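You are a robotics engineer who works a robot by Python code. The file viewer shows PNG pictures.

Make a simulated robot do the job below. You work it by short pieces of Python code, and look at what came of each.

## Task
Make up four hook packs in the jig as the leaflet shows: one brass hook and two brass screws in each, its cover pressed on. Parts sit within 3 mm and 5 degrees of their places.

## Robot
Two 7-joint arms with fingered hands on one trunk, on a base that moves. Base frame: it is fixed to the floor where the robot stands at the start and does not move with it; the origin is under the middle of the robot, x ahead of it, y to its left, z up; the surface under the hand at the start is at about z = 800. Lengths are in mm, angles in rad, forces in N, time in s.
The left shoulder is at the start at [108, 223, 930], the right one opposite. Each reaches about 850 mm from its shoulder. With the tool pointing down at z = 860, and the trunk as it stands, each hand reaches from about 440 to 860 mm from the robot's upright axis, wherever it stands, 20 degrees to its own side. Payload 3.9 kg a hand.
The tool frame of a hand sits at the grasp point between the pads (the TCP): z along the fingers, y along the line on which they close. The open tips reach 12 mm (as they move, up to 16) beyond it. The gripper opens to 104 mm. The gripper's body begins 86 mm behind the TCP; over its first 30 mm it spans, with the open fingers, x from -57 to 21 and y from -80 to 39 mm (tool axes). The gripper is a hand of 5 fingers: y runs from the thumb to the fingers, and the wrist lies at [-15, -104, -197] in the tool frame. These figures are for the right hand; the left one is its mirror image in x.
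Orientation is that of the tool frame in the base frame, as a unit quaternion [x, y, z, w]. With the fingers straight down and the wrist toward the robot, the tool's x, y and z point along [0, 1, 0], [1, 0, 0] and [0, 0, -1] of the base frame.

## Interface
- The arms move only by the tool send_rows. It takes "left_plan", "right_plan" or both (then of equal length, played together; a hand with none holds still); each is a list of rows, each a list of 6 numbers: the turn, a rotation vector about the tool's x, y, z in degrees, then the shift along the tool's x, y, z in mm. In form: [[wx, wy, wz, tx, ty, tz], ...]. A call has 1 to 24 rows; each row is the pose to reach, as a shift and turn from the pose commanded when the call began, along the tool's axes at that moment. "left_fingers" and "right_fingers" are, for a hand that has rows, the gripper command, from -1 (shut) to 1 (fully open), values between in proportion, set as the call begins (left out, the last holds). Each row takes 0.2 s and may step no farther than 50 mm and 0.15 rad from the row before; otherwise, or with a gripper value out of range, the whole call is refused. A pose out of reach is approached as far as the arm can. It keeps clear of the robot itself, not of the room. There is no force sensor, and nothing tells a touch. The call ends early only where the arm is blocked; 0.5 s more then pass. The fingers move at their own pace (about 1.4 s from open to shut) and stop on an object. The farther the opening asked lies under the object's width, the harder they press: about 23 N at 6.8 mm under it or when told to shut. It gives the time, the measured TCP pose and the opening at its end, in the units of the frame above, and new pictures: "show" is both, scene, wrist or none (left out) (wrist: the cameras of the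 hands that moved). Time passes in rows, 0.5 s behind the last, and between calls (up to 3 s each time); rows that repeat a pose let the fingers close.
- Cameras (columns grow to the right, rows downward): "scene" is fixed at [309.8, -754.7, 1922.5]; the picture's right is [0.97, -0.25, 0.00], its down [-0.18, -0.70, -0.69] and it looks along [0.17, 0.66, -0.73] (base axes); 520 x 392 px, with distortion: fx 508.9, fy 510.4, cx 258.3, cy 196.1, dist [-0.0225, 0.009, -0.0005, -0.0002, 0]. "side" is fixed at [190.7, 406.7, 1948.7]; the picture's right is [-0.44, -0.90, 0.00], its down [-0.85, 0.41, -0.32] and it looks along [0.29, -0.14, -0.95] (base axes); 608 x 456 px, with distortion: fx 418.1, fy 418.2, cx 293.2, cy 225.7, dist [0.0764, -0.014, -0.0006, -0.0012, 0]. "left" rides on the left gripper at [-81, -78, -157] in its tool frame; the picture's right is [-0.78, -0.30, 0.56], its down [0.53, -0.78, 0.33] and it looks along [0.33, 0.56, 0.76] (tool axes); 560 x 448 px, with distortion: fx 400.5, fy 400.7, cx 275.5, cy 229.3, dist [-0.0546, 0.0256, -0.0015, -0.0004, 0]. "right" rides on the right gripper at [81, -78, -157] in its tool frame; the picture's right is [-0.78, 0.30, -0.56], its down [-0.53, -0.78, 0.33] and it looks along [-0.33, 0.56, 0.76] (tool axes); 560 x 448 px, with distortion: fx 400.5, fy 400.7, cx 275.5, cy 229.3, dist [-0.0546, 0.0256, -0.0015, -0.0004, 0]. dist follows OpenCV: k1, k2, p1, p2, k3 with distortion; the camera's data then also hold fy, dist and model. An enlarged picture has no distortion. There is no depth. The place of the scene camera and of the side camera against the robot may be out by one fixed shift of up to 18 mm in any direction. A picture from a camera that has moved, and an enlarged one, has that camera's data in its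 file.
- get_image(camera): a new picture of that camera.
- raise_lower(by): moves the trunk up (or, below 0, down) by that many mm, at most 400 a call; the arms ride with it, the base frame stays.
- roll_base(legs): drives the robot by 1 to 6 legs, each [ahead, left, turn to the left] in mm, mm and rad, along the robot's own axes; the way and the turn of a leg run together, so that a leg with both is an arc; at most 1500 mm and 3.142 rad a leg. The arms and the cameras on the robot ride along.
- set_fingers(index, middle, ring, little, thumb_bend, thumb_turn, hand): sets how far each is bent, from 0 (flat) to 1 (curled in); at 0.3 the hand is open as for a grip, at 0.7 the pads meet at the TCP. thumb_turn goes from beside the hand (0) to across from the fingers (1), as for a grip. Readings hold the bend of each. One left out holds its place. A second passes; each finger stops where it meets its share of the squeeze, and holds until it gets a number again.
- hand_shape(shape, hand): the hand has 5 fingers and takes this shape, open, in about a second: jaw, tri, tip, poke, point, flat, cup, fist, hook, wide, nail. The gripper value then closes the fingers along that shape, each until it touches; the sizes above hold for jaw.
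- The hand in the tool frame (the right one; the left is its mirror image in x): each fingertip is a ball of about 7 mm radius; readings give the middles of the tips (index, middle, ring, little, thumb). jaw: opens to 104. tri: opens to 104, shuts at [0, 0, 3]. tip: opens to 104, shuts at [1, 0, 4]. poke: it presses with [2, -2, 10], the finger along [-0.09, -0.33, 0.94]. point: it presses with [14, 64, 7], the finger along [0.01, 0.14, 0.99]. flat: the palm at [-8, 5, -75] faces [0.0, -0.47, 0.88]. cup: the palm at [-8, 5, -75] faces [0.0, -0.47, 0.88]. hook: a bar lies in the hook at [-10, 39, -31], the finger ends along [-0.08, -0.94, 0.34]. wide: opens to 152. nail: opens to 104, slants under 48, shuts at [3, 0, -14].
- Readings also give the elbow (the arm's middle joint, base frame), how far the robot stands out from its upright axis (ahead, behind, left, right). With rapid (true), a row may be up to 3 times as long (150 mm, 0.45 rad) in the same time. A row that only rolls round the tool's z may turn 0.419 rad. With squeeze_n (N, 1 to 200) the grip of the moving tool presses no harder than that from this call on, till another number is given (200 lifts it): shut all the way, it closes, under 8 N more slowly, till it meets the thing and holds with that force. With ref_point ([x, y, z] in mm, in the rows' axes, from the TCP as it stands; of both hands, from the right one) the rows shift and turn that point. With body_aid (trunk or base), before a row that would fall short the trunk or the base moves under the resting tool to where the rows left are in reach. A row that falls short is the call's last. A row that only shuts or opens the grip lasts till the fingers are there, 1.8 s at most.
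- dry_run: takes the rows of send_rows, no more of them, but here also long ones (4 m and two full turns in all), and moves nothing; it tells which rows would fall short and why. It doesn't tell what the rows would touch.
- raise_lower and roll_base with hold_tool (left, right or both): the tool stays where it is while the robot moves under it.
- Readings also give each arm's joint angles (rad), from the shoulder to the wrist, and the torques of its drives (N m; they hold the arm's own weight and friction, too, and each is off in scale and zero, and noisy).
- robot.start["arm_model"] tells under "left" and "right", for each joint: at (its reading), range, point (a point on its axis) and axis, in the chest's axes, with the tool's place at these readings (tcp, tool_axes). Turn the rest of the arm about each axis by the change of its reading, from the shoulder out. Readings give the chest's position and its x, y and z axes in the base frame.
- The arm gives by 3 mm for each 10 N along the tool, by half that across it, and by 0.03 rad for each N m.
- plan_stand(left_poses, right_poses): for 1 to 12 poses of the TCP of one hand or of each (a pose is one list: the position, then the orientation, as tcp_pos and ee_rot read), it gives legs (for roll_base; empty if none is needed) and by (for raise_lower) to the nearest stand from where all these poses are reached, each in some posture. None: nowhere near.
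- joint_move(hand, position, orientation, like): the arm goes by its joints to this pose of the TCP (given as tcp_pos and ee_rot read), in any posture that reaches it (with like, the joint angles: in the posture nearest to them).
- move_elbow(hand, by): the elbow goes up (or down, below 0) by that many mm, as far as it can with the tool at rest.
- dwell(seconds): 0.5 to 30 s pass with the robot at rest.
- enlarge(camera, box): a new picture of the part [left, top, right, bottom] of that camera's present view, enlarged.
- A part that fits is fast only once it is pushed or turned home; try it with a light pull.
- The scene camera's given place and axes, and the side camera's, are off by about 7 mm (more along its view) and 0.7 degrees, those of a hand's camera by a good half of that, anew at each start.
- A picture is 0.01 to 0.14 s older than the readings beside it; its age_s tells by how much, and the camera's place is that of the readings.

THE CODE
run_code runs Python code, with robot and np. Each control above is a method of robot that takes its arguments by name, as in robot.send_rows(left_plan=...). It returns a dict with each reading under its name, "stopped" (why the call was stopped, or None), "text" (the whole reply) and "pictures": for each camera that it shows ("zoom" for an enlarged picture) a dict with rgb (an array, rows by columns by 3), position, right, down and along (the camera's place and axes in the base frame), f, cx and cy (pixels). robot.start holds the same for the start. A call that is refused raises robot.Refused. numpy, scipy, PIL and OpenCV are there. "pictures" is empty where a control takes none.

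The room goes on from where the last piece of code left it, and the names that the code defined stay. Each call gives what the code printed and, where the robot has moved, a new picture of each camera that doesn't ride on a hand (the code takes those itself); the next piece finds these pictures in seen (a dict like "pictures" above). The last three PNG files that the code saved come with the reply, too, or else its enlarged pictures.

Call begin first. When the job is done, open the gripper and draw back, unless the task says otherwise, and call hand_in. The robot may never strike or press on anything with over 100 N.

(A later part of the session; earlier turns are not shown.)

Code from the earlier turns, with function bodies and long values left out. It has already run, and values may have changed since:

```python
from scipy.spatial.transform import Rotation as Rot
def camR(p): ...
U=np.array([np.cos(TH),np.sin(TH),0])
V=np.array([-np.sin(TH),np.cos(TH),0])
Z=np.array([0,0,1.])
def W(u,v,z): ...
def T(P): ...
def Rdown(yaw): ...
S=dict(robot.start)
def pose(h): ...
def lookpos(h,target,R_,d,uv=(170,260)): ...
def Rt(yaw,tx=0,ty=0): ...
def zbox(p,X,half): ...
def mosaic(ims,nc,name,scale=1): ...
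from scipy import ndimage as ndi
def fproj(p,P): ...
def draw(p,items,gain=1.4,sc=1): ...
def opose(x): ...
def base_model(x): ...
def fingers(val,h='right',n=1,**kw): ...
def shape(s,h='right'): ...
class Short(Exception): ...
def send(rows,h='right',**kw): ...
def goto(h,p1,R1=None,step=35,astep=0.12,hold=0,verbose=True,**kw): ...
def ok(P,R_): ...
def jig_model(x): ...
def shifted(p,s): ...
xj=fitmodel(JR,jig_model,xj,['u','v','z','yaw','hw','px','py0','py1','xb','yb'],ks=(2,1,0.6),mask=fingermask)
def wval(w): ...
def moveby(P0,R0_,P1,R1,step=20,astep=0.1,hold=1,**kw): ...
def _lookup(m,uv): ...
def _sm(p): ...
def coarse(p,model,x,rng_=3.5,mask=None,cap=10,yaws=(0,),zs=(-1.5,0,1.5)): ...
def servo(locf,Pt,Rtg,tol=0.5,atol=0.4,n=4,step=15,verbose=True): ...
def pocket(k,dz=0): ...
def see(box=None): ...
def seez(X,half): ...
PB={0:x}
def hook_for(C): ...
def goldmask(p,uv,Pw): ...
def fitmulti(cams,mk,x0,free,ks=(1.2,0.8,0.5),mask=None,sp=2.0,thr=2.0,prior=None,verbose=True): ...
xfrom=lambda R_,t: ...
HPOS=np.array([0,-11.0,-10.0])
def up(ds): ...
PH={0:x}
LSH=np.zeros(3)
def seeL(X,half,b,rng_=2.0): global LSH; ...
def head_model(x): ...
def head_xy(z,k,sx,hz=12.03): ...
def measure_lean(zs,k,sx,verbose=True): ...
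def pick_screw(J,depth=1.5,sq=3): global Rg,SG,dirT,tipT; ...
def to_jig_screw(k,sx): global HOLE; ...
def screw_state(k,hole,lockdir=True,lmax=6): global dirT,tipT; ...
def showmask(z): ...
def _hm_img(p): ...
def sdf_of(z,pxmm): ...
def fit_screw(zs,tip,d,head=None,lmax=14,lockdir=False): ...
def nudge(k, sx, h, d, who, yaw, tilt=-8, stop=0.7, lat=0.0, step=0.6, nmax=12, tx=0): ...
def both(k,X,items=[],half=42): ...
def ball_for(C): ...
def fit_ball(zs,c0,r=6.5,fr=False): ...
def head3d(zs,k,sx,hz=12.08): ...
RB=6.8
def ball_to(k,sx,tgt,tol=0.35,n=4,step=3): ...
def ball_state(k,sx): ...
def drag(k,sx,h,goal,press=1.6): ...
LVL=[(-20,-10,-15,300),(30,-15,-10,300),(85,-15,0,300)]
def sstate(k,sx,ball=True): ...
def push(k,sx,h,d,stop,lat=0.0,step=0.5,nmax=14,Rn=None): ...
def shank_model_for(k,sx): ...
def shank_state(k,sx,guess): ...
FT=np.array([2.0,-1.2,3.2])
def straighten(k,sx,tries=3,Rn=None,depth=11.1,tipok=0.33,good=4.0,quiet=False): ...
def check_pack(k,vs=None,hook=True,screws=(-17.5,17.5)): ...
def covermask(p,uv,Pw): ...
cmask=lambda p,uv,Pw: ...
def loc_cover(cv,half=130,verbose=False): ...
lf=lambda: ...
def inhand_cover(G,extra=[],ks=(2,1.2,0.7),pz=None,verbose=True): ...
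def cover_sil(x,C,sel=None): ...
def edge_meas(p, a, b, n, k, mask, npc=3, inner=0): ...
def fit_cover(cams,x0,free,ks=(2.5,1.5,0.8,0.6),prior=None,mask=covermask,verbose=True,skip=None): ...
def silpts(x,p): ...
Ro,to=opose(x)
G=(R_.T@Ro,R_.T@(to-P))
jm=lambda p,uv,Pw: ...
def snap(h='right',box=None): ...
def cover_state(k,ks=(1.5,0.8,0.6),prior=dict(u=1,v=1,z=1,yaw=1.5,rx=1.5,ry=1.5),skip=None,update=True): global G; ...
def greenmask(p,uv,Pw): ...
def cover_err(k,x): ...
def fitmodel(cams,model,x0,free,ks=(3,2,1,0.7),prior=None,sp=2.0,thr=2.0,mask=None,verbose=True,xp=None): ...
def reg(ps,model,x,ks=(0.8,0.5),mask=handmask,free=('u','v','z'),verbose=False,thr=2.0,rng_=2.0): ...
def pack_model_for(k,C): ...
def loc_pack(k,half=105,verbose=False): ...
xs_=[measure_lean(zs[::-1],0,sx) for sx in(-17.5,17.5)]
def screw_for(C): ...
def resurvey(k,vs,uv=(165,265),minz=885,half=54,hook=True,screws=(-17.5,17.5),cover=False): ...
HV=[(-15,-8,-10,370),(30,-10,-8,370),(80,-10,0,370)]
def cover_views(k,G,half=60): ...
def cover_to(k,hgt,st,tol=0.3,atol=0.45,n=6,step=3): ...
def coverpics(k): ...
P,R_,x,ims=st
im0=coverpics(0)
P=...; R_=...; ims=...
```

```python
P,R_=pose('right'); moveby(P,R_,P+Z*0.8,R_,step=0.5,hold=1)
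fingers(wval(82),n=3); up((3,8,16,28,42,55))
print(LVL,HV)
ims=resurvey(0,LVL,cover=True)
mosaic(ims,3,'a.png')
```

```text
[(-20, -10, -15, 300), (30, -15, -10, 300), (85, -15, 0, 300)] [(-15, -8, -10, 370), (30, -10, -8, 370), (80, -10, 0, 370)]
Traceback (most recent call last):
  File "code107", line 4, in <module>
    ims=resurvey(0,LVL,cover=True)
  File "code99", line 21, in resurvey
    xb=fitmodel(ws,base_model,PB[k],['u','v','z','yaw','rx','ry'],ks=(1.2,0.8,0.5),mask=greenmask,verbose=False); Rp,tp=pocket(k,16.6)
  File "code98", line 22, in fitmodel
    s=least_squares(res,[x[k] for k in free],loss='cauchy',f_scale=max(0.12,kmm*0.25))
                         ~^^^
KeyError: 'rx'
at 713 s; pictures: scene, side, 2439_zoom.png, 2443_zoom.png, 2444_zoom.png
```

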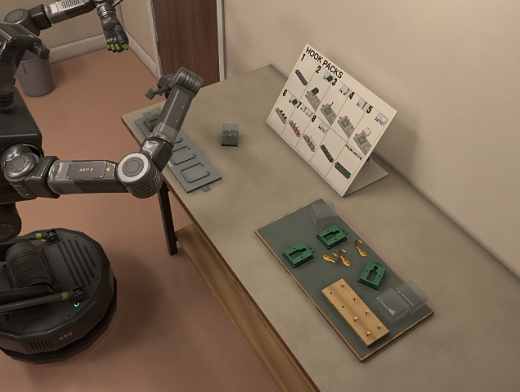

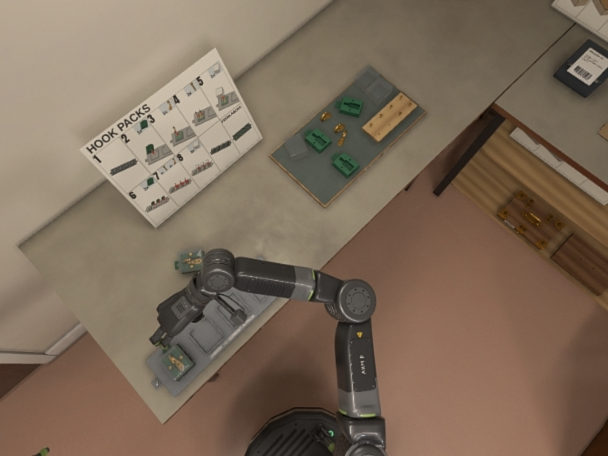

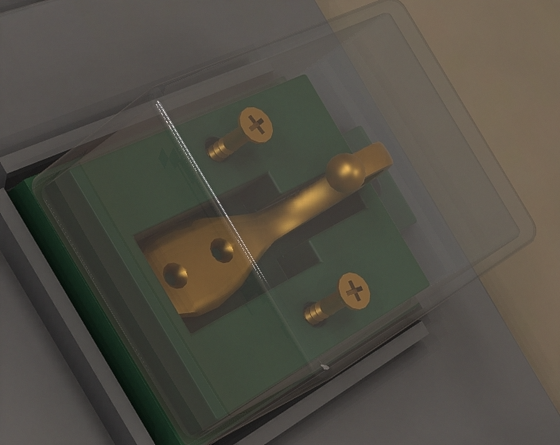

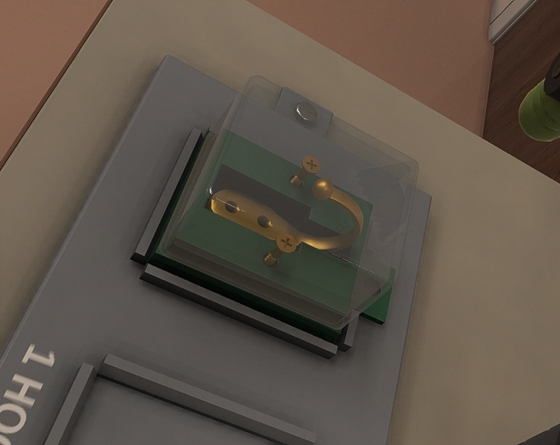

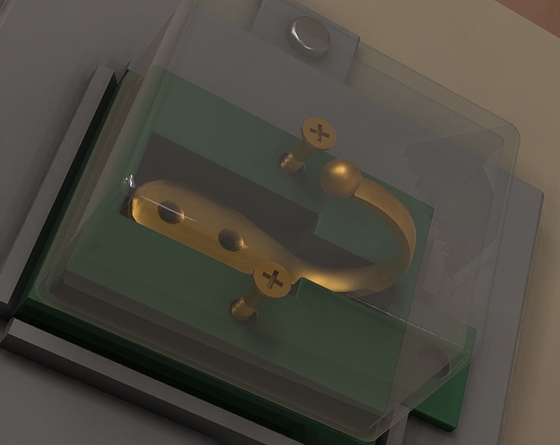

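```python
def resurvey(k,vs,uv=(165,265),minz=885,half=54,hook=True,screws=(-17.5,17.5),cover=False,setb=True):
    global RS
    Rb,tb=opose(PB[k]); ws=[]; cs=[]
    for a in vs:
        R_=Rt(*a[:3]);P=lookpos('right',tb+Z*6,R_,a[3],uv)
        if P[2]<minz or not ok(P,R_): print('skip',a,T(P));continue
        goto('right',P,R_,hold=2,verbose=False); p,z=seez(tb,100*300/a[3]); c=see(zbox(p,tb+Z*6,half*300/a[3]))
        s=reg(z,jig_model,dict(xj,bottom=False),mask=lambda p,uv,Pw: ~greenmask(p,uv,Pw)&covermask(p,uv,Pw),rng_=1.2); ws.append(shifted(z,s)); cs.append(shifted(c,s))
    RS=(ws,cs)
    xb=fitmodel(ws,base_model,dict(PB[k],rx=0,ry=0),['u','v','z','yaw','rx','ry'],ks=(1.2,0.8,0.5),mask=greenmask,verbose=False); Rp,tp=pocket(k,16.6)
    print('base in pocket',Rp.T@(opose(xb)[1]-tp),'yaw %.2f'%(xb['yaw']-xj['yaw']),'tilt %.2f %.2f'%(xb['rx'],xb['ry']))
    if setb: PB[k]=dict(u=xb['u'],v=xb['v'],z=xb['z'],yaw=xb['yaw'])
    Rb,tb=opose(PB[k])
    zs=[shifted(c,reg(w,base_model,PB[k],mask=greenmask,rng_=1.0)) for w,c in zip(ws,cs)]
    xs_=[measure_lean(zs,k,sx) for sx in screws]; x=None; it=[]
    if hook:
        x=fitmulti(zs,hook_for,PH.get(k,xfrom(Rb,tb+Rb@HPOS)),['u','v','z','yaw','rx','ry'],ks=(1.8,1,0.6),mask=goldmask,verbose=False); Ro,to=opose(x); PH[k]=x
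        print('hook off',Rb.T@(to-tb)-HPOS,np.degrees(Rot.from_matrix(Rb.T@Ro).as_rotvec()))
    if cover:
        xc_=fit_cover(ws,dict(PB[k],z=PB[k]['z']-7.5,rx=0,ry=0),['u','v','z','yaw','rx','ry'],ks=(3,1.5,0.8,0.6),verbose=False); print('cover',cover_err(k,xc_),xc_['_q'])
        return [draw(z,[silpts(xc_,z)]) for z in ws]+[draw(z,[screw_for(z['position'])(xx) for xx in xs_]) for z in zs]
    return [draw(z,[screw_for(z['position'])(xx) for xx in xs_]+([hook_for(z['position'])(x)] if x else [])) for z in zs]
ims=resurvey(0,LVL[::-1],cover=True,setb=False)
mosaic(ims,3,'a.png')
```

```text
base in pocket [-0.061 -0.847  0.665] yaw 0.31 tilt 0.65 -0.56
screw 0 -17.5 head [ 0.984  0.403 10.729] lean [-0.48   0.076] = 0.5 deg rim [1.084 0.387] tip [1.185 0.371] views 3 [0.222 0.088]
screw 0 17.5 head [-1.363  0.236 10.172] lean [ 0.343 -0.684] = 0.8 deg rim [-1.435  0.379] tip [-1.507  0.523] views 3 [0.271 0.142]
hook off [-1.464  1.051 -0.91 ] [0.924 3.077 0.648]
cover (array([ 0.125, -0.152, -8.   ]), array([-0.416,  0.391,  0.499])) (44, 0.0989362168283971, 7)
at 719 s; pictures: scene, side, a.png
```

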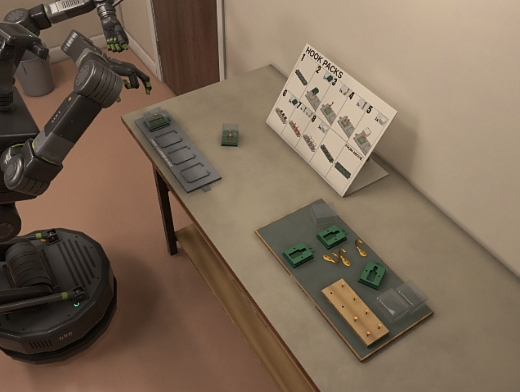

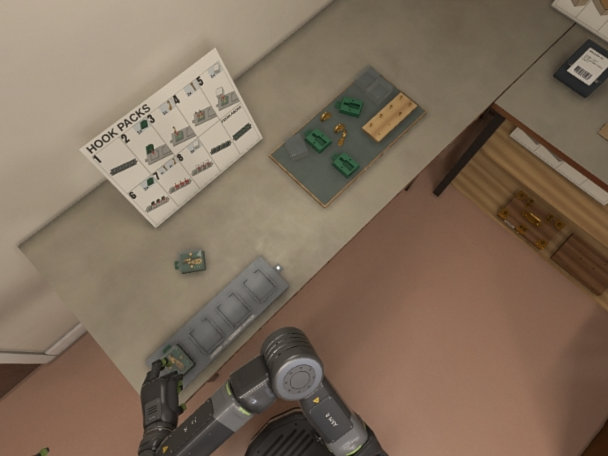

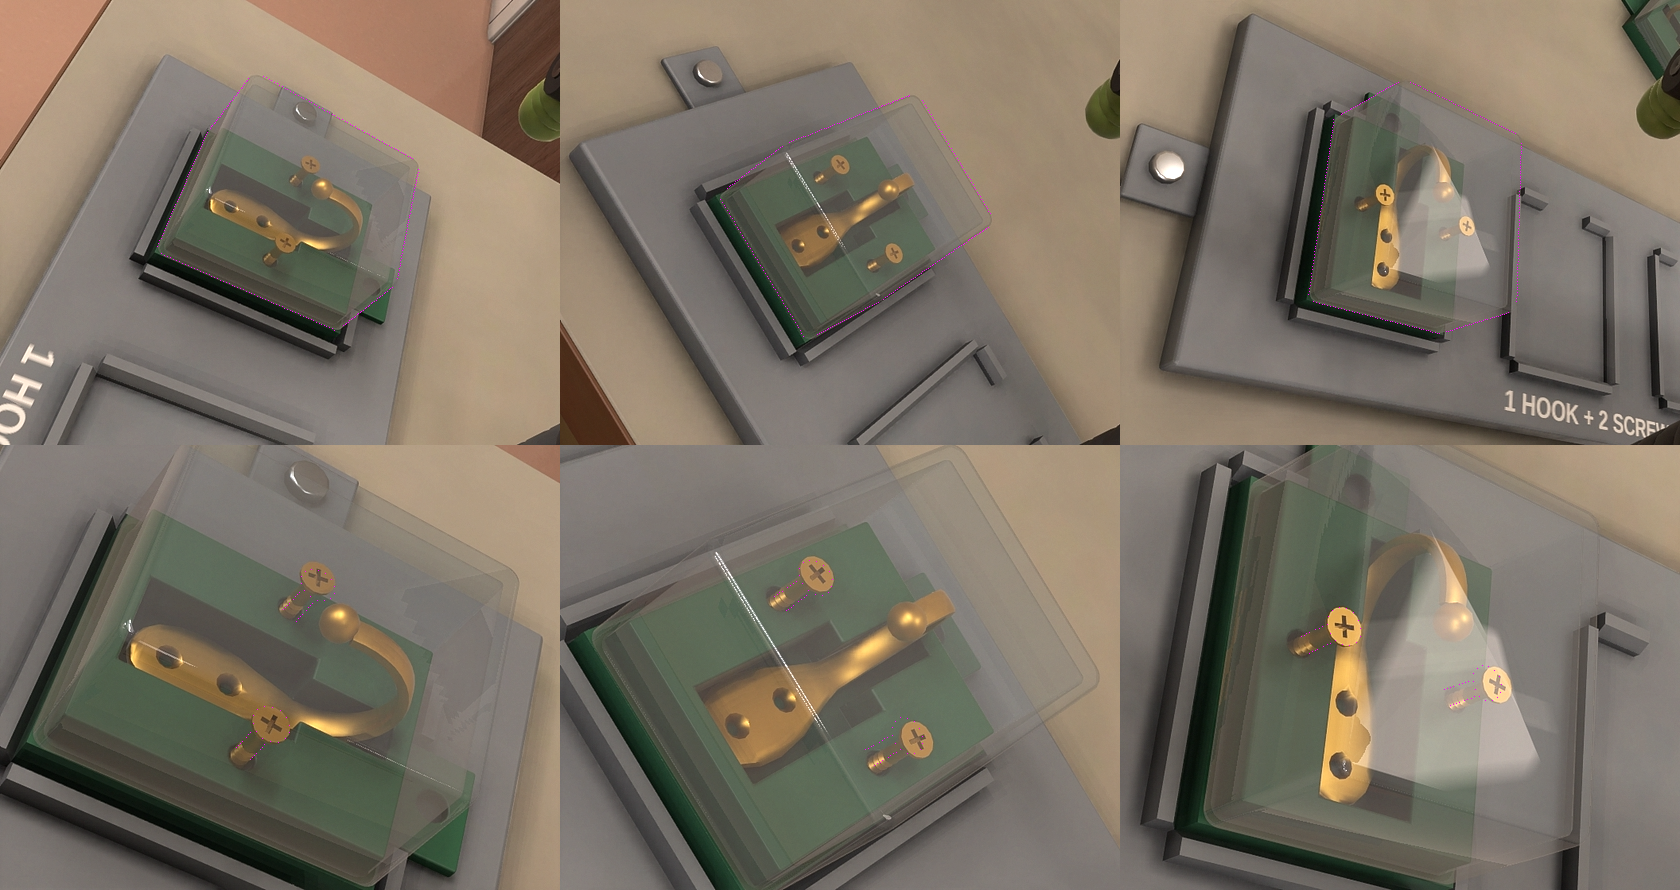

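```python
def jac():
    am=robot.start['arm_model']['right']; qj=np.array(S['right_joint angles']); Rr=np.eye(3); t=np.zeros(3); pts=[];axs=[]
    for i in range(7):
        p=Rr@np.array(am['point'][i])+t; a=Rr@np.array(am['axis'][i]); pts.append(p);axs.append(a)
        Ri=Rot.from_rotvec(a/np.linalg.norm(a)*(qj[i]-am['at'][i])).as_matrix(); t=Ri@(t-p)+p; Rr=Ri@Rr
    tcp=Rr@np.array(am['tcp'])+t; C=np.array(S['chest axes']).T
    return np.array([C@np.cross(a,tcp-p)/1000 for p,a in zip(pts,axs)])
def tq(): return np.array(S['right_joint torques'])
def force(t0):
    J=jac(); F=np.linalg.lstsq(J,-(tq()-t0),rcond=None)[0]; return T(F)
def press_cover(k,over=(2,4,6,8,10),fmax=32):
    Rb,tb=opose(PB[k]); X=tb+Z*30; Rn=Rt(PB[k]['yaw'],0,0)
    P,R_=pose('right')
    if P[2]<X[2]+35: up((5,15,30,40))
    goto('right',X+Z*45-Rn@FT,Rn,hold=1,verbose=False)
    shape('poke'); send([[0]*6]*2,squeeze_n=200)
    goto('right',X+Z*(RB+12)-Rn@FT,Rn,hold=2,verbose=False)
    p,z,P,R_,s=loc_pack(k); print('shift',T(s),'tip',S['right_fingertips'][0])
    moveby(P,R_,X+Z*(RB+3)-Rn@FT,Rn,step=3,hold=2)
    p,z,P,R_,s=loc_pack(k); print('ball rel top',Rb.T@(P+R_@FT-X)-[0,0,RB]); t0=tq()
    ims=[draw(seeL(tb+Z*14,48,PB[k]),[],gain=1.7)]; done=0
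    for o in over:
        d=o+3-done; done+=d; R_=pose('right')[1]
        send([[0,0,0,*map(float,R_.T@(-Z*dd))] for dd in list(np.linspace(0,d,int(np.ceil(d))+1)[1:])+[d]])
        F=force(t0); print(o,T(pose('right')[0]),'F',np.round(F,1),'tip',S['right_fingertips'][0])
        if F[2]>fmax: break
    ims.append(draw(seeL(tb+Z*14,48,PB[k]),[],gain=1.7))
    return ims,t0,done
ims,t0,done=press_cover(0,over=(1,3,5))
mosaic(ims,2,'a.png')
```

```text
shift [-0.131  0.443 -0.186] tip [3.8, -11.7, -2.6]
ball rel top [ 0.225 -0.85   2.826]
1 [513.432 530.4   864.2  ] F [ 0.6 -0.3  0.4] tip [3.9, -9.8, -1.4]
3 [512.799 530.396 863.1  ] F [ 0.4 -0.4 -0.8] tip [3.9, -9.8, -1.4]
5 [511.972 531.085 862.6  ] F [0.2 1.2 2.6] tip [4.6, -9.3, -1.0]
at 729 s; pictures: scene, side, a.png
```

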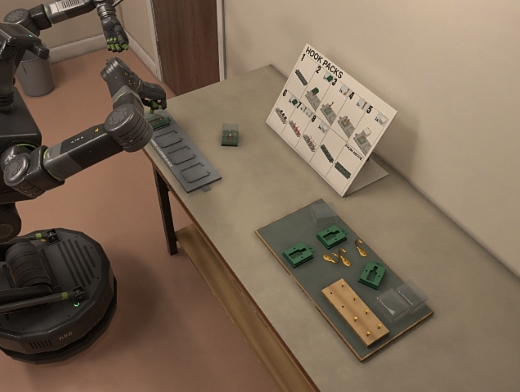

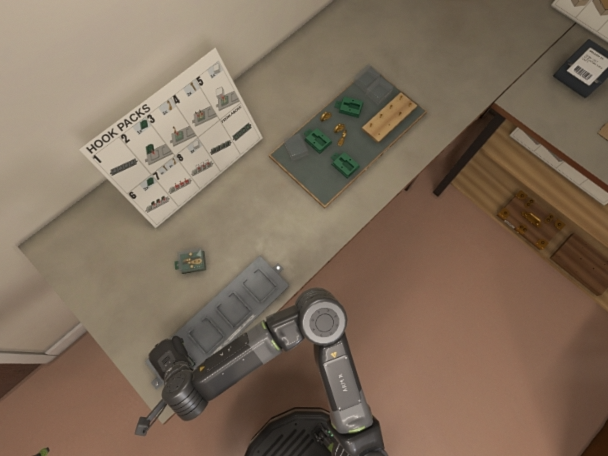

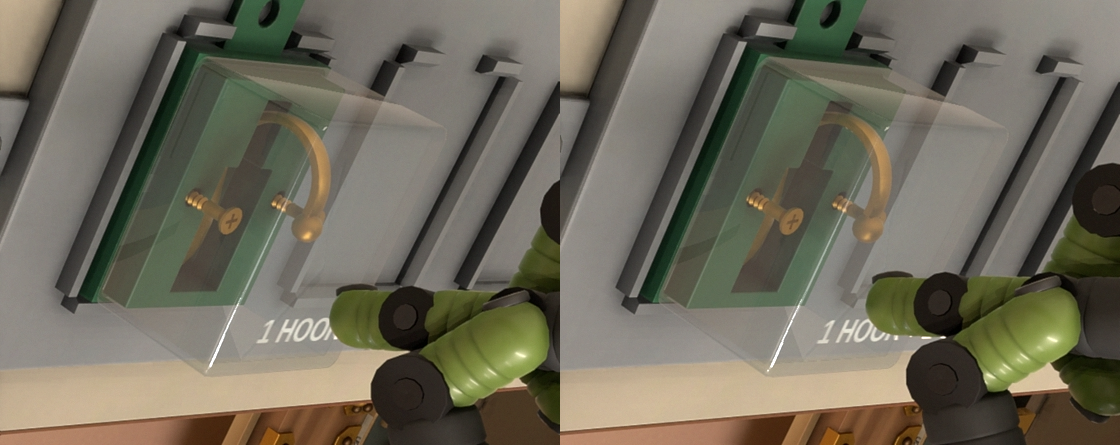

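```python
up((2,5,10,20,35,45)); print(S['right_fingertips'],S['right_bend'],S['right_shape'],S['right_gripper_width'])
shape('poke'); print(S['right_fingertips'],S['right_bend'])
send([[0]*6]*4); print(S['right_fingertips'],S['right_bend'])
```

```text
[[3.7, -8.5, -0.2], [-8.6, -3.9, -47.0], [-24.9, -6.8, -54.8], [-37.7, -8.8, -62.2], [15.3, 6.9, -38.7]] [0.73, 0.93, 0.95, 0.96, 1.0, 0.86] poke 0.0
[[3.7, -8.5, -0.2], [-8.6, -3.9, -47.0], [-24.9, -6.8, -54.8], [-37.7, -8.8, -62.2], [16.1, 7.6, -38.2]] [0.73, 0.93, 0.95, 0.96, 1.0, 0.86]
[[3.7, -8.5, -0.2], [-8.6, -3.9, -47.0], [-24.9, -6.8, -54.8], [-37.7, -8.8, -62.2], [16.1, 7.6, -38.2]] [0.73, 0.93, 0.95, 0.96, 1.0, 0.86]
at 732 s; pictures: scene, side
```

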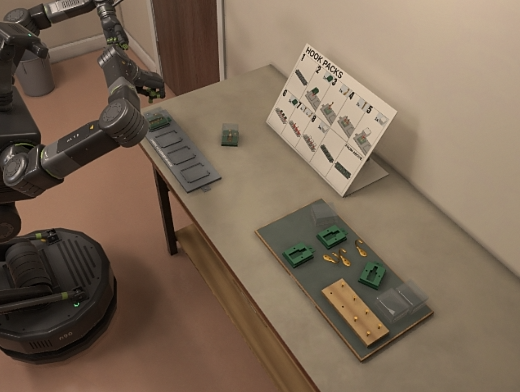

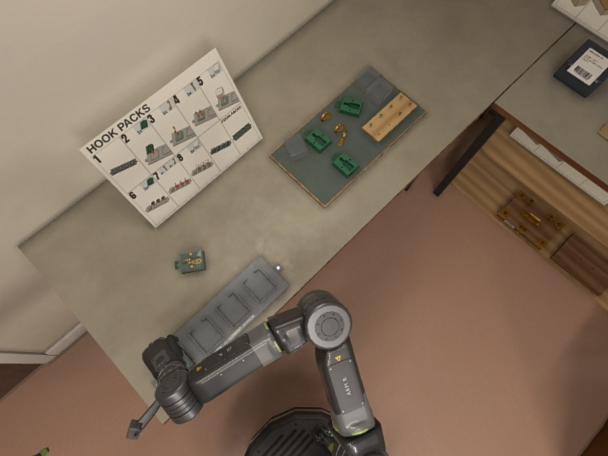

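```python
shape('tip'); fingers(wval(14),n=3); print(S['right_fingertips'],S['right_bend'])
shape('poke'); send([[0]*6]*2,squeeze_n=200); print(S['right_fingertips'],S['right_bend'])
```

```text
[[1.3, 12.1, 4.0], [-8.6, -3.9, -47.0], [-24.5, -6.4, -55.9], [-35.5, -7.9, -62.3], [-0.7, -12.7, 2.9]] [0.66, 0.93, 0.95, 0.96, 0.65, 1.0]
[[2.6, -1.3, 3.7], [-8.7, -3.1, -47.2], [-24.9, -7.3, -55.2], [-37.2, -9.3, -62.4], [5.4, -4.0, -41.4]] [0.71, 0.93, 0.95, 0.96, 1.0, 1.0]
at 738 s; pictures: scene, side
```

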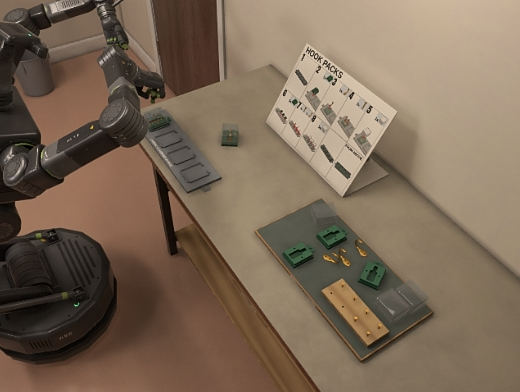

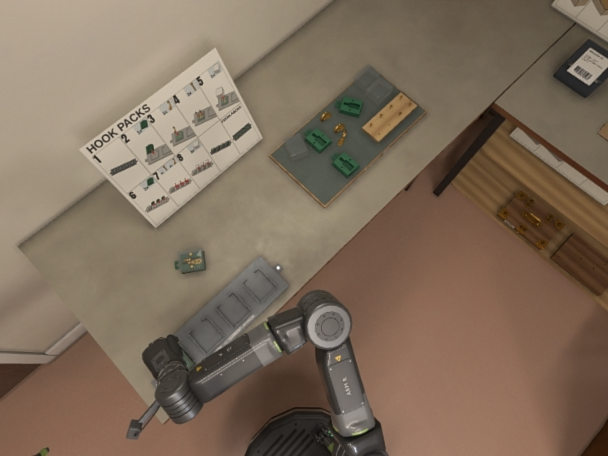

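```python
def poke():
    if S['right_shape']!='poke' or np.linalg.norm(np.array(S['right_fingertips'][0])-FT)>2.5:
        shape('tip'); fingers(wval(14),n=3); shape('poke')
    send([[0]*6]*2,squeeze_n=200)
    if np.linalg.norm(np.array(S['right_fingertips'][0])-FT)>2.5: raise Short('poke tip off %s'%S['right_fingertips'][0])
def press_cover(k,over=(2,4,6,8,10),fmax=26):
    Rb,tb=opose(PB[k]); X=tb+Z*30; Rn=Rt(PB[k]['yaw'],0,0)
    P,R_=pose('right')
    if P[2]<X[2]+35: up((5,15,30,40))
    goto('right',X+Z*45-Rn@FT,Rn,hold=1,verbose=False)
    poke()
    goto('right',X+Z*(RB+12)-Rn@FT,Rn,hold=2,verbose=False)
    p,z,P,R_,s=loc_pack(k); print('shift',T(s),'tip',S['right_fingertips'][0])
    moveby(P,R_,X+Z*(RB+3)-Rn@FT,Rn,step=3,hold=2)
    p,z,P,R_,s=loc_pack(k); e=Rb.T@(P+R_@FT-X)-[0,0,RB]; print('ball rel top',e); t0=tq()
    ims=[draw(seeL(tb+Z*14,48,PB[k]),[],gain=1.7)]; done=0
    for o in over:
        d=o+e[2]-done; done+=d; R_=pose('right')[1]
        send([[0,0,0,*map(float,R_.T@(-Z*dd))] for dd in list(np.linspace(0,d,int(np.ceil(d))+1)[1:])+[d]])
        F=force(t0); print(o,T(pose('right')[0]),'F',np.round(F,1),'tip',S['right_fingertips'][0])
        if F[2]>fmax: break
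    ims.append(draw(seeL(tb+Z*14,48,PB[k]),[],gain=1.7))
    return ims,t0,done
ims,t0,done=press_cover(0,over=(2,4,6,8))
mosaic(ims,2,'a.png')
```

```text
shift [-1.491  0.583  0.731] tip [2.9, 0.9, 2.8]
ball rel top [0.959 1.68  2.716]
2 [516.131 528.998 867.6  ] F [-1.5 -0.1  3.8] tip [1.8, 1.7, 3.7]
4 [516.575 528.748 867.3  ] F [-0.6  1.1  6.9] tip [2.0, 0.7, 3.1]
6 [517.583 529.262 864.6  ] F [1.3 0.9 9. ] tip [2.0, -1.9, 3.1]
8 [518.054 529.74  864.9  ] F [-0.1  0.3 12.6] tip [1.7, -0.2, 2.9]
at 750 s; pictures: scene, side, a.png
```

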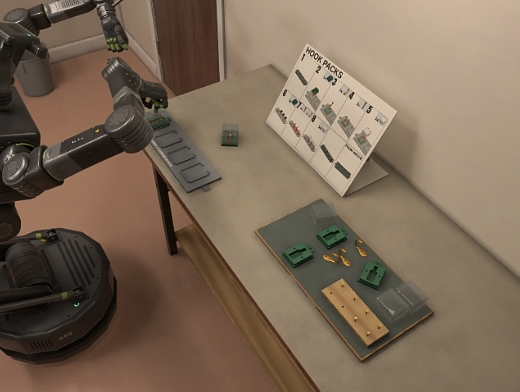

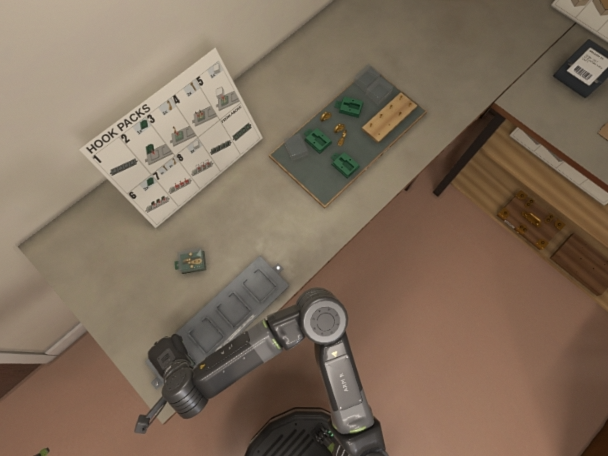

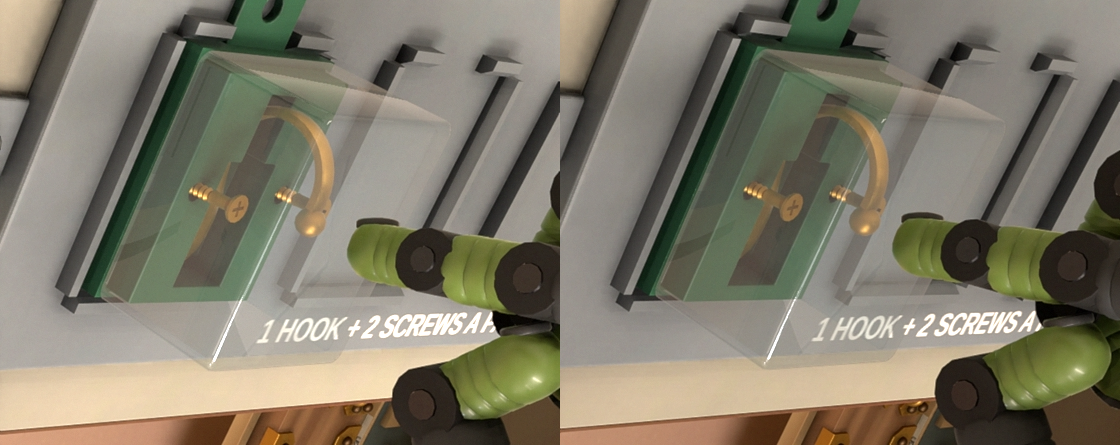

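```python
Rb,tb=opose(PB[0])
for i in range(6):
    R_=pose('right')[1]; F=force(t0); lat=np.clip(F[:2],-3,3)*0.15
    d=-Z*2.0+U*lat[0]+V*lat[1]
    send([[0,0,0,*map(float,R_.T@(d*f))] for f in (0.5,1,1)]); done+=2
    F=force(t0); print(T(pose('right')[0]),'F',np.round(F,1),'tip',S['right_fingertips'][0])
    if F[2]>25: break
im=[draw(seeL(tb+Z*14,48,PB[0]),[],gain=1.7)]
up(list(np.arange(2,done+1,2.5))+[done+5,done+15,done+30])
im.append(draw(seeL(tb+Z*14,48,PB[0]),[],gain=1.7))
mosaic(ims+im,2,'a.png')
```

```text
[517.205 529.069 865.2  ] F [ 1.3 -0.9 16.8] tip [2.2, -1.1, 3.0]
[518.28  529.141 864.8  ] F [ 0.8 -1.  19.3] tip [2.2, -1.1, 3.0]
[518.722 529.207 865.1  ] F [-0.9 -0.9 23. ] tip [2.2, -1.1, 3.0]
[519.545 529.15  865.5  ] F [ 0.9 -0.  26.1] tip [1.2, -1.4, 2.1]
at 757 s; pictures: scene, side, a.png
```

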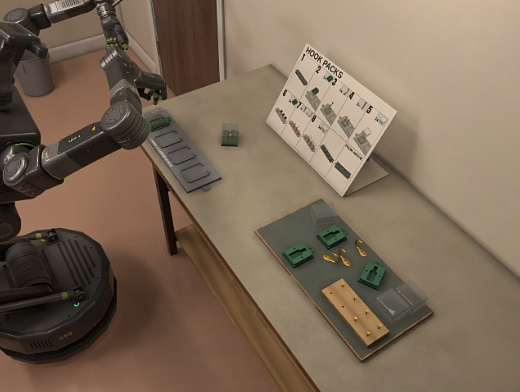

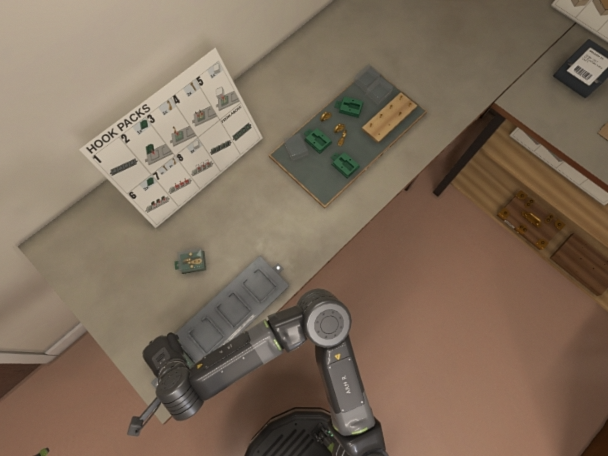

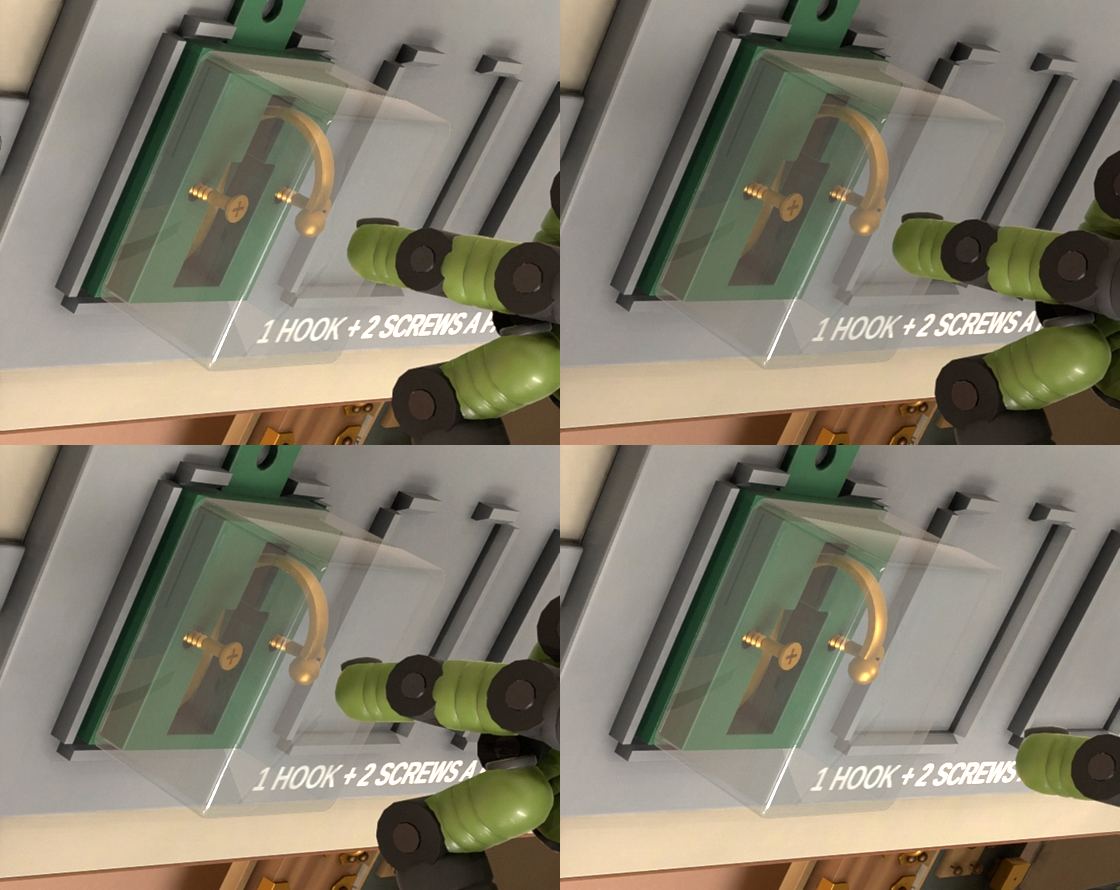

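```python
ims=resurvey(0,LVL,cover=True,setb=False)
mosaic(ims,3,'a.png')
```

```text
base in pocket [-0.208 -2.049  1.023] yaw 0.26 tilt 0.69 -0.23
Traceback (most recent call last):
  File "code115", line 1, in <module>
    ims=resurvey(0,LVL,cover=True,setb=False)
  File "code108", line 14, in resurvey
    zs=[shifted(c,reg(w,base_model,PB[k],mask=greenmask,rng_=1.0)) for w,c in zip(ws,cs)]
                  ~~~^^^^^^^^^^^^^^^^^^^^^^^^^^^^^^^^^^^^^^^^^^^^
  File "code98", line 32, in reg
    if np.linalg.norm(s)>rng_*1.5+1.5 or x2['_n']<25: raise Short('registration doubtful %s %d'%(T(s),x2['_n']))
                                                      ^^^^^^^^^^^^^^^^^^^^^^^^^^^^^^^^^^^^^^^^^^^^^^^^^^^^^^^^^^
Short: registration doubtful [-2.851  0.457  1.545] 103
at 763 s; pictures: scene, side, 2527_zoom.png, 2531_zoom.png, 2532_zoom.png
```

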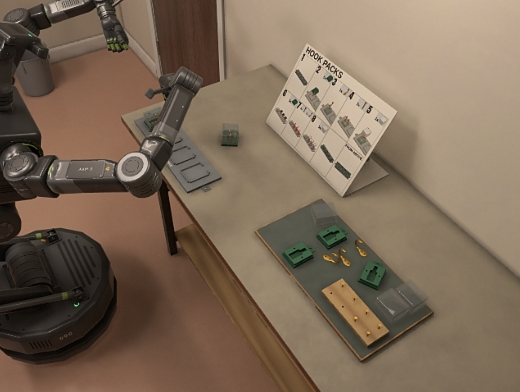

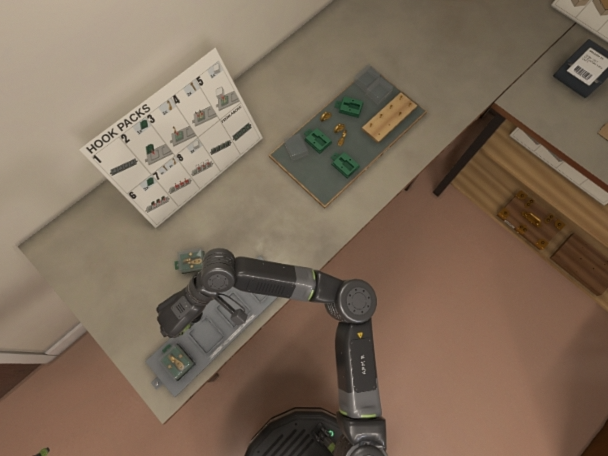

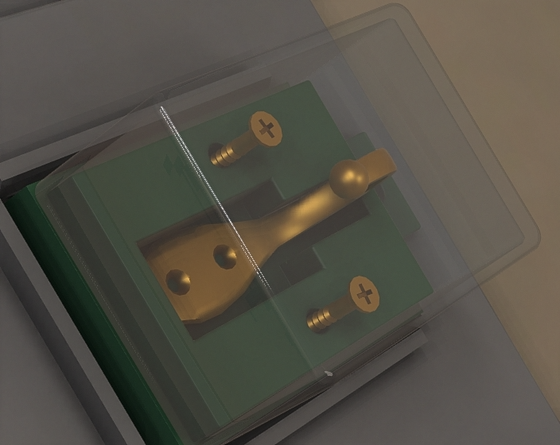

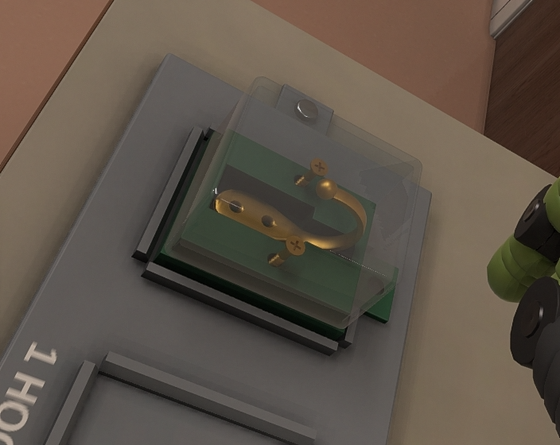

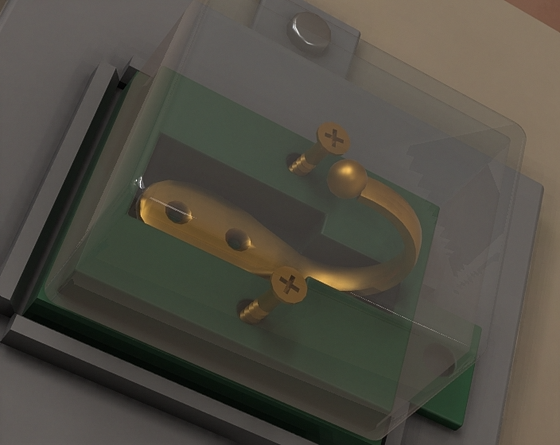

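```python
print(xj)
ws,cs=RS
xb=fitmodel(ws,base_model,dict(PB[0],u=PB[0]['u']+1.4,rx=0,ry=0),['u','v','yaw'],ks=(0.8,0.5),mask=greenmask); Rp,tp=pocket(0,16.6); print(Rp.T@(opose(xb)[1]-tp))
xc_=fit_cover(ws,dict(xb,z=xb['z']-8),['u','v','z','yaw','rx','ry'],ks=(2,1.5,0.8,0.6))
print(xb)
mosaic([draw(z,[base_model(xb)],gain=1.8) for z in cs]+[draw(z,[silpts(xc_,z)],gain=1.8) for z in cs],3,'a.png')
```

```text
{'pitch': 93.98565091636443, 'xi': 29.67048159223727, 'xo': 32.7098506324931, 'yi': 35.66196135017244, 'yo': 38.709529282558776, 'lx': 27.693892934444506, 'ly': 33.72770411983598, 'gx': 13.539856297008878, 'hw': 5.9072961174758065, 'px': 199.47404059480274, 'py0': -57.67422637078348, 'py1': 61.282068852933044, 'xb': 27.947937064135253, 'yb': 33.93217296130571, 'u': 514.6627409299995, 'v': 390.780816302622, 'z': 809.3944310886116, 'yaw': 0.3800000340692119, 'bottom': True}
fit n 348 inl 222 med 0.147 {'u': 514.7, 'v': 532.65, 'yaw': 0.64}
[-0.889  0.983  0.027]
cover fit n 42 med 0.09 bad 3 {'u': 514.19, 'v': 532.87, 'z': 818.7, 'yaw': 0.98, 'rx': -0.28, 'ry': 2.43}
{'u': 514.7048351723148, 'v': 532.6521060179957, 'z': 826.0216329382538, 'yaw': 0.6354107395757151, 'rx': 0, 'ry': 0, '_n': 222}
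at 763 s; pictures: a.png
```

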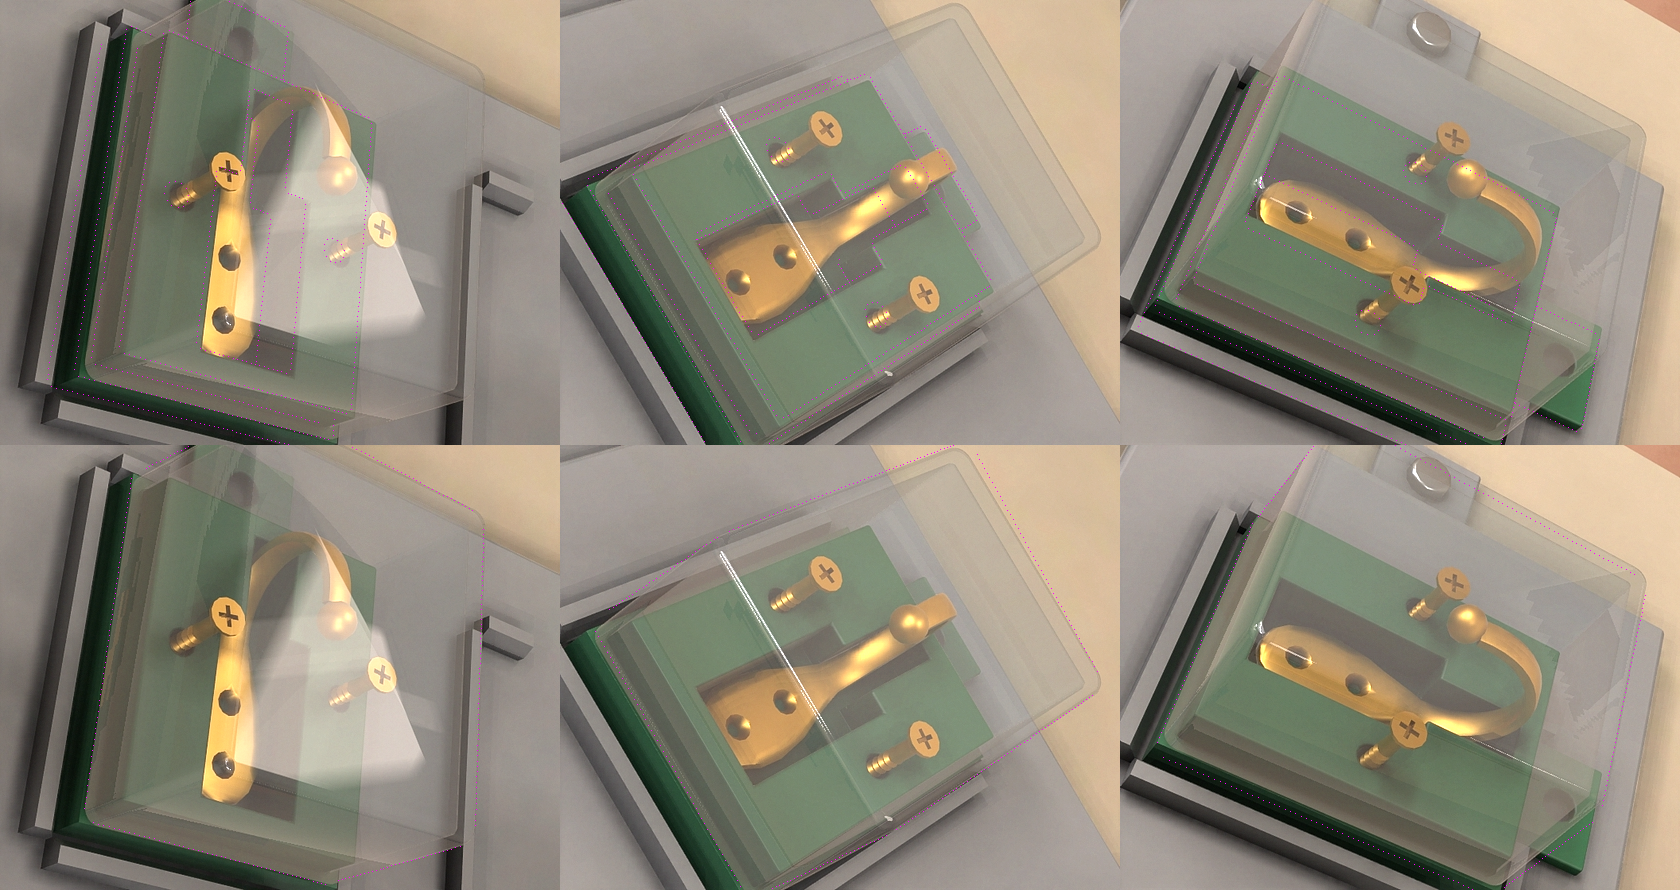

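```python
PB[0]=dict(u=xb['u'],v=xb['v'],z=xb['z'],yaw=xb['yaw'])
zs=[]
for c in cs:
    s=reg(c,base_model,dict(PB[0],toponly=True),mask=greenmask,rng_=1.0); print(T(s)); zs.append(shifted(c,s))
xs_=[measure_lean(zs,0,sx) for sx in(-17.5,17.5)]
Rb,tb=opose(PB[0])
x=fitmulti(zs,hook_for,dict(PH[0],u=PH[0]['u']+1.5),['u','v','z','yaw','rx','ry'],ks=(1.8,1,0.6),mask=goldmask,verbose=False); Ro,to=opose(x); PH[0]=x
print('hook off',Rb.T@(to-tb)-HPOS,np.degrees(Rot.from_matrix(Rb.T@Ro).as_rotvec()))
out=[]
for sx,xx in zip((-17.5,17.5),xs_):
    for z in zs:
        im=draw(z,[screw_for(z['position'])(xx),base_model(dict(PB[0],toponly=True))],gain=1.7,sc=4); uv=fproj(z,np.array([tb+Rb@[sx,0,6]]))[0]*4
        x0,y0=int(uv[0]-220),int(uv[1]-200); out.append(np.ascontiguousarray(np.pad(im,((300,300),(300,300),(0,0)))[y0+300:y0+700,x0+300:x0+740]))
mosaic(out,3,'a.png')
```

```text
Traceback (most recent call last):
  File "code117", line 4, in <module>
    s=reg(c,base_model,dict(PB[0],toponly=True),mask=greenmask,rng_=1.0); print(T(s)); zs.append(shifted(c,s))
  File "code98", line 32, in reg
    if np.linalg.norm(s)>rng_*1.5+1.5 or x2['_n']<25: raise Short('registration doubtful %s %d'%(T(s),x2['_n']))
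                                                      ^^^^^^^^^^^^^^^^^^^^^^^^^^^^^^^^^^^^^^^^^^^^^^^^^^^^^^^^^^
Short: registration doubtful [ 0.401  0.958 -0.369] 9
at 763 s; pictures: none, as the robot has not moved
```

```python
def brass(p):
    g=_sm(p); return (g[...,0]>g[...,1]*1.10)&((g[...,0]-g[...,2])>0.36*g[...,0])&(g[...,0]>45)
def thrumask(p,uv,Pw):
    if '_tm' not in p: p['_tm']=~ndi.binary_dilation(brass(p),iterations=4)
    return _lookup(p['_tm'],uv)&covermask(p,uv,Pw)
def brassmask(p,uv,Pw):
    if '_bm' not in p: p['_bm']=ndi.binary_dilation(brass(p),iterations=4)
    return _lookup(p['_bm'],uv)
def closed_state(k,cs,hook=True):
    Rb,tb=opose(PB[k]); zs=[]
    for c in cs:
        x2=fitmodel([c],base_model,dict(PB[k],toponly=True),['u','v','z'],ks=(1.5,0.8,0.5),mask=thrumask,thr=1.2,sp=1,verbose=False,prior=dict(u=1,v=1,z=1))
        s=W(*[PB[k][a]-x2[a] for a in 'uvz']); print('reg',T(s),x2['_n']); zs.append(shifted(c,s))
    xs_=[]
    for sx in(-17.5,17.5):
        H=tb+Rb@[sx,0,0]; hs=np.array([head_xy(z,k,sx)[0] for z in zs]); h=np.median(hs,0)
        x=xfrom(Rb@Rot.from_rotvec([-h[1]/20,h[0]/20,0]).as_matrix(),H+Rb@np.r_[h,12.03]); x.update(r=1.57,r2=1.64,hr=3.48)
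        x=fitmulti(zs,screw_for,x,['u','v','z','rx','ry'],ks=(0.6,0.4),mask=brassmask,sp=0.25,verbose=False); Ro,to=opose(x); n=Rb.T@Ro[:,2]; xs_.append(x)
        print('screw',k,sx,'head',Rb.T@(to-H),'lean',np.degrees(n[:2]),'= %.1f deg'%np.degrees(np.arccos(n[2])),'tip',(Rb.T@(to-Ro[:,2]*24-H))[:2],'heads',hs.round(1).tolist())
    if hook:
        x=fitmulti(zs,hook_for,xfrom(Rb,tb+Rb@HPOS),['u','v','z','yaw','rx','ry'],ks=(2,1.2,0.6),mask=brassmask,verbose=False); Ro,to=opose(x); PH[k]=x
        print('hook off',Rb.T@(to-tb)-HPOS,np.degrees(Rot.from_matrix(Rb.T@Ro).as_rotvec()))
    out=[]
    for sx,xx in zip((-17.5,17.5),xs_):
        for z in zs:
            im=draw(z,[screw_for(z['position'])(xx),base_model(dict(PB[k],toponly=True))],gain=1.7,sc=4); uv=fproj(z,np.array([tb+Rb@[sx,0,6]]))[0]*4
            x0,y0=int(uv[0]-220),int(uv[1]-200); out.append(np.ascontiguousarray(np.pad(im,((300,300),(300,300),(0,0)))[y0+300:y0+700,x0+300:x0+740]))
    return out,zs
out,zs=closed_state(0,cs); mosaic(out,3,'a.png')
```

```text
reg [ 0.661  0.563 -0.692] 201
reg [ 0.86   1.269 -0.266] 311
reg [ 1.091  2.451 -2.812] 111
screw 0 -17.5 head [ 0.6    1.423 12.273] lean [0.549 4.558] = 4.6 deg tip [ 0.37  -0.486] heads [[0.7, 1.5], [0.6, 1.7], [-1.6, 1.6]]
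screw 0 17.5 head [-0.026  1.467 12.165] lean [0.023 5.134] = 5.1 deg tip [-0.035 -0.684] heads [[0.1, 1.5], [-0.0, 1.6], [-2.6, 1.7]]
hook off [-0.866  0.72  -0.511] [-1.51  -1.28  -1.883]
at 763 s; pictures: a.png
```

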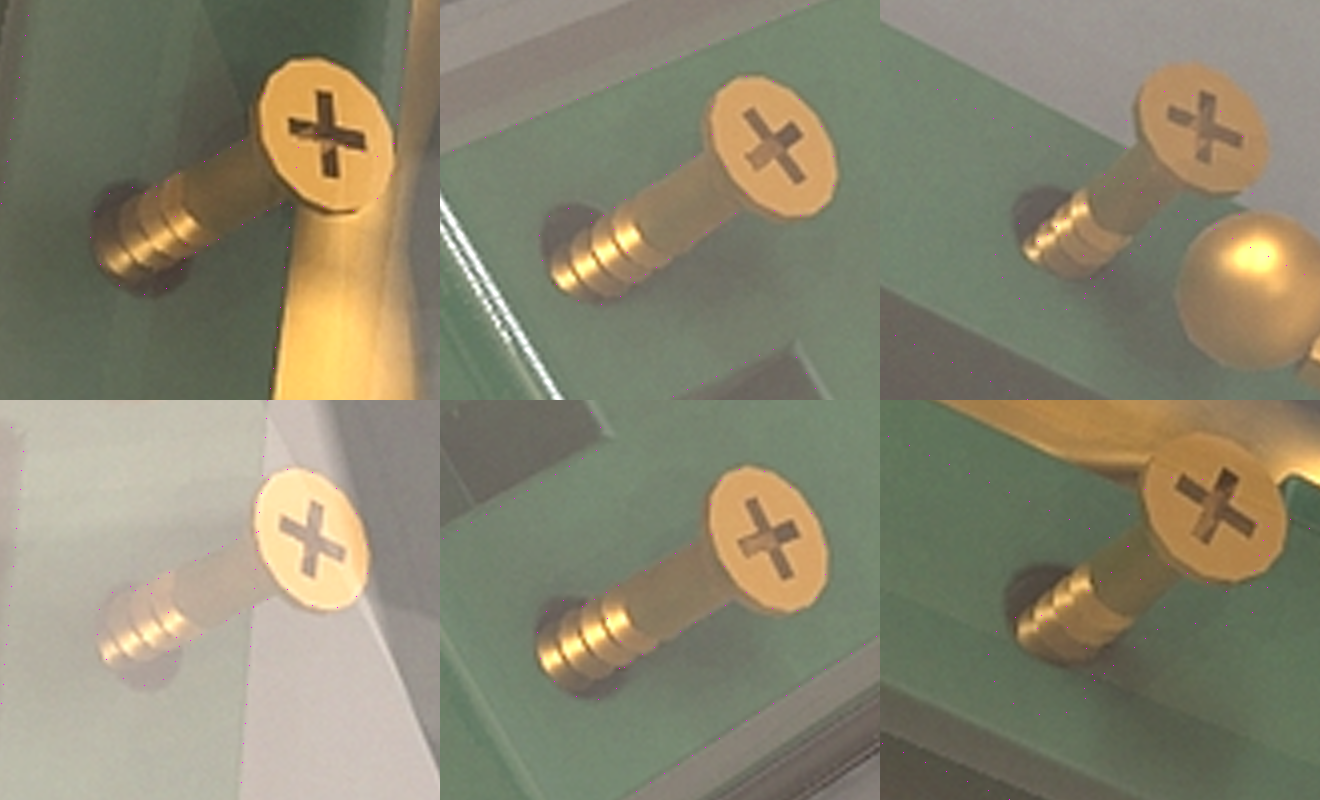

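```python
Rb,tb=opose(PB[0])
def lview(k,half=34,sc=1.4):
    Rb,tb=opose(PB[k]); pl=snap('left'); pl=shifted(pl,camR(pl).T@LSH); zl=snap('left',zbox(pl,tb+Z*4,half)); return shifted(zl,camR(zl).T@LSH)
def lstate(k,z=None,x0=None,free=('u','v','z')):
    # heads against the base's top face, from the left camera alone
    z=z or lview(k); x=dict(x0 or PB[k],toponly=True)
    x=coarse(z,base_model,x,2.0,thrumask,zs=(0,))
    x=fitmodel([z],base_model,x,list(free),ks=(0.8,0.5),mask=thrumask,thr=1.2,sp=1,verbose=False,prior=dict(u=1,v=1,z=1,rx=2,ry=2,yaw=1))
    old=PB[k]; PB[k]=x
    try: hs=[head_xy(z,k,sx) for sx in(-17.5,17.5)]
    finally: PB[k]=old
    print('base',{a:round(x[a]-old.get(a,0),2) for a in free},x['_n'],'heads',[h[0].round(2).tolist() for h in hs])
    return draw(z,[base_model(x)]+[head_model(h[1]) for h in hs],gain=1.7,sc=1.4),x
Rg=Rdown(PB[0]['yaw'])
goto('right',tb+Z*85,Rg,hold=1,verbose=False); shape('tri'); fingers(wval(80),n=2)
def loc_closed(k,half=105):
    p,z=seez(opose(PB[k])[1],half); s=reg(z,pack_model_for(k,z['position']),PB[k],mask=covermask,rng_=1.5); return p,shifted(z,s),p['tool'][0]+s,p['tool'][1],s
Pg=tb+Z*(-8+32.2)
goto('right',Pg+Z*28,Rg,hold=1,verbose=False)
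servo(lambda:loc_pack(0),Pg+Z*22,Rg,n=2,tol=0.8)
a,_=lstate(0)
p,z,P,R_,s=servo(lambda:loc_pack(0),Pg,Rg,step=6,n=3,tol=0.5)
b,_=lstate(0); print(S['right_fingertips'])
mosaic([a,b,draw(see(),[]),draw(snap('left'),[])],2,'a.png')
```

```text
servo it 2 err [-0.714  0.083 -0.506] [-0.137  0.159  0.238] shift [0.463 0.864 0.498]
base {'u': -0.81, 'v': 0.24, 'z': 1.93} 262 heads [[1.06, 1.45], [0.57, 1.08]]
servo it 1 err [0.247 0.264 0.018] [-0.157  0.17   0.285] shift [-0.609  1.045  0.39 ]
base {'u': -1.16, 'v': 0.06, 'z': 2.06} 304 heads [[1.01, 1.45], [0.32, 1.33]]
[[8.0, 47.3, 4.2], [-7.7, 47.5, 3.3], [-25.2, -7.5, -54.9], [-37.3, -9.4, -62.1], [0.3, -47.7, 2.9]]
at 771 s; pictures: scene, side, a.png
```

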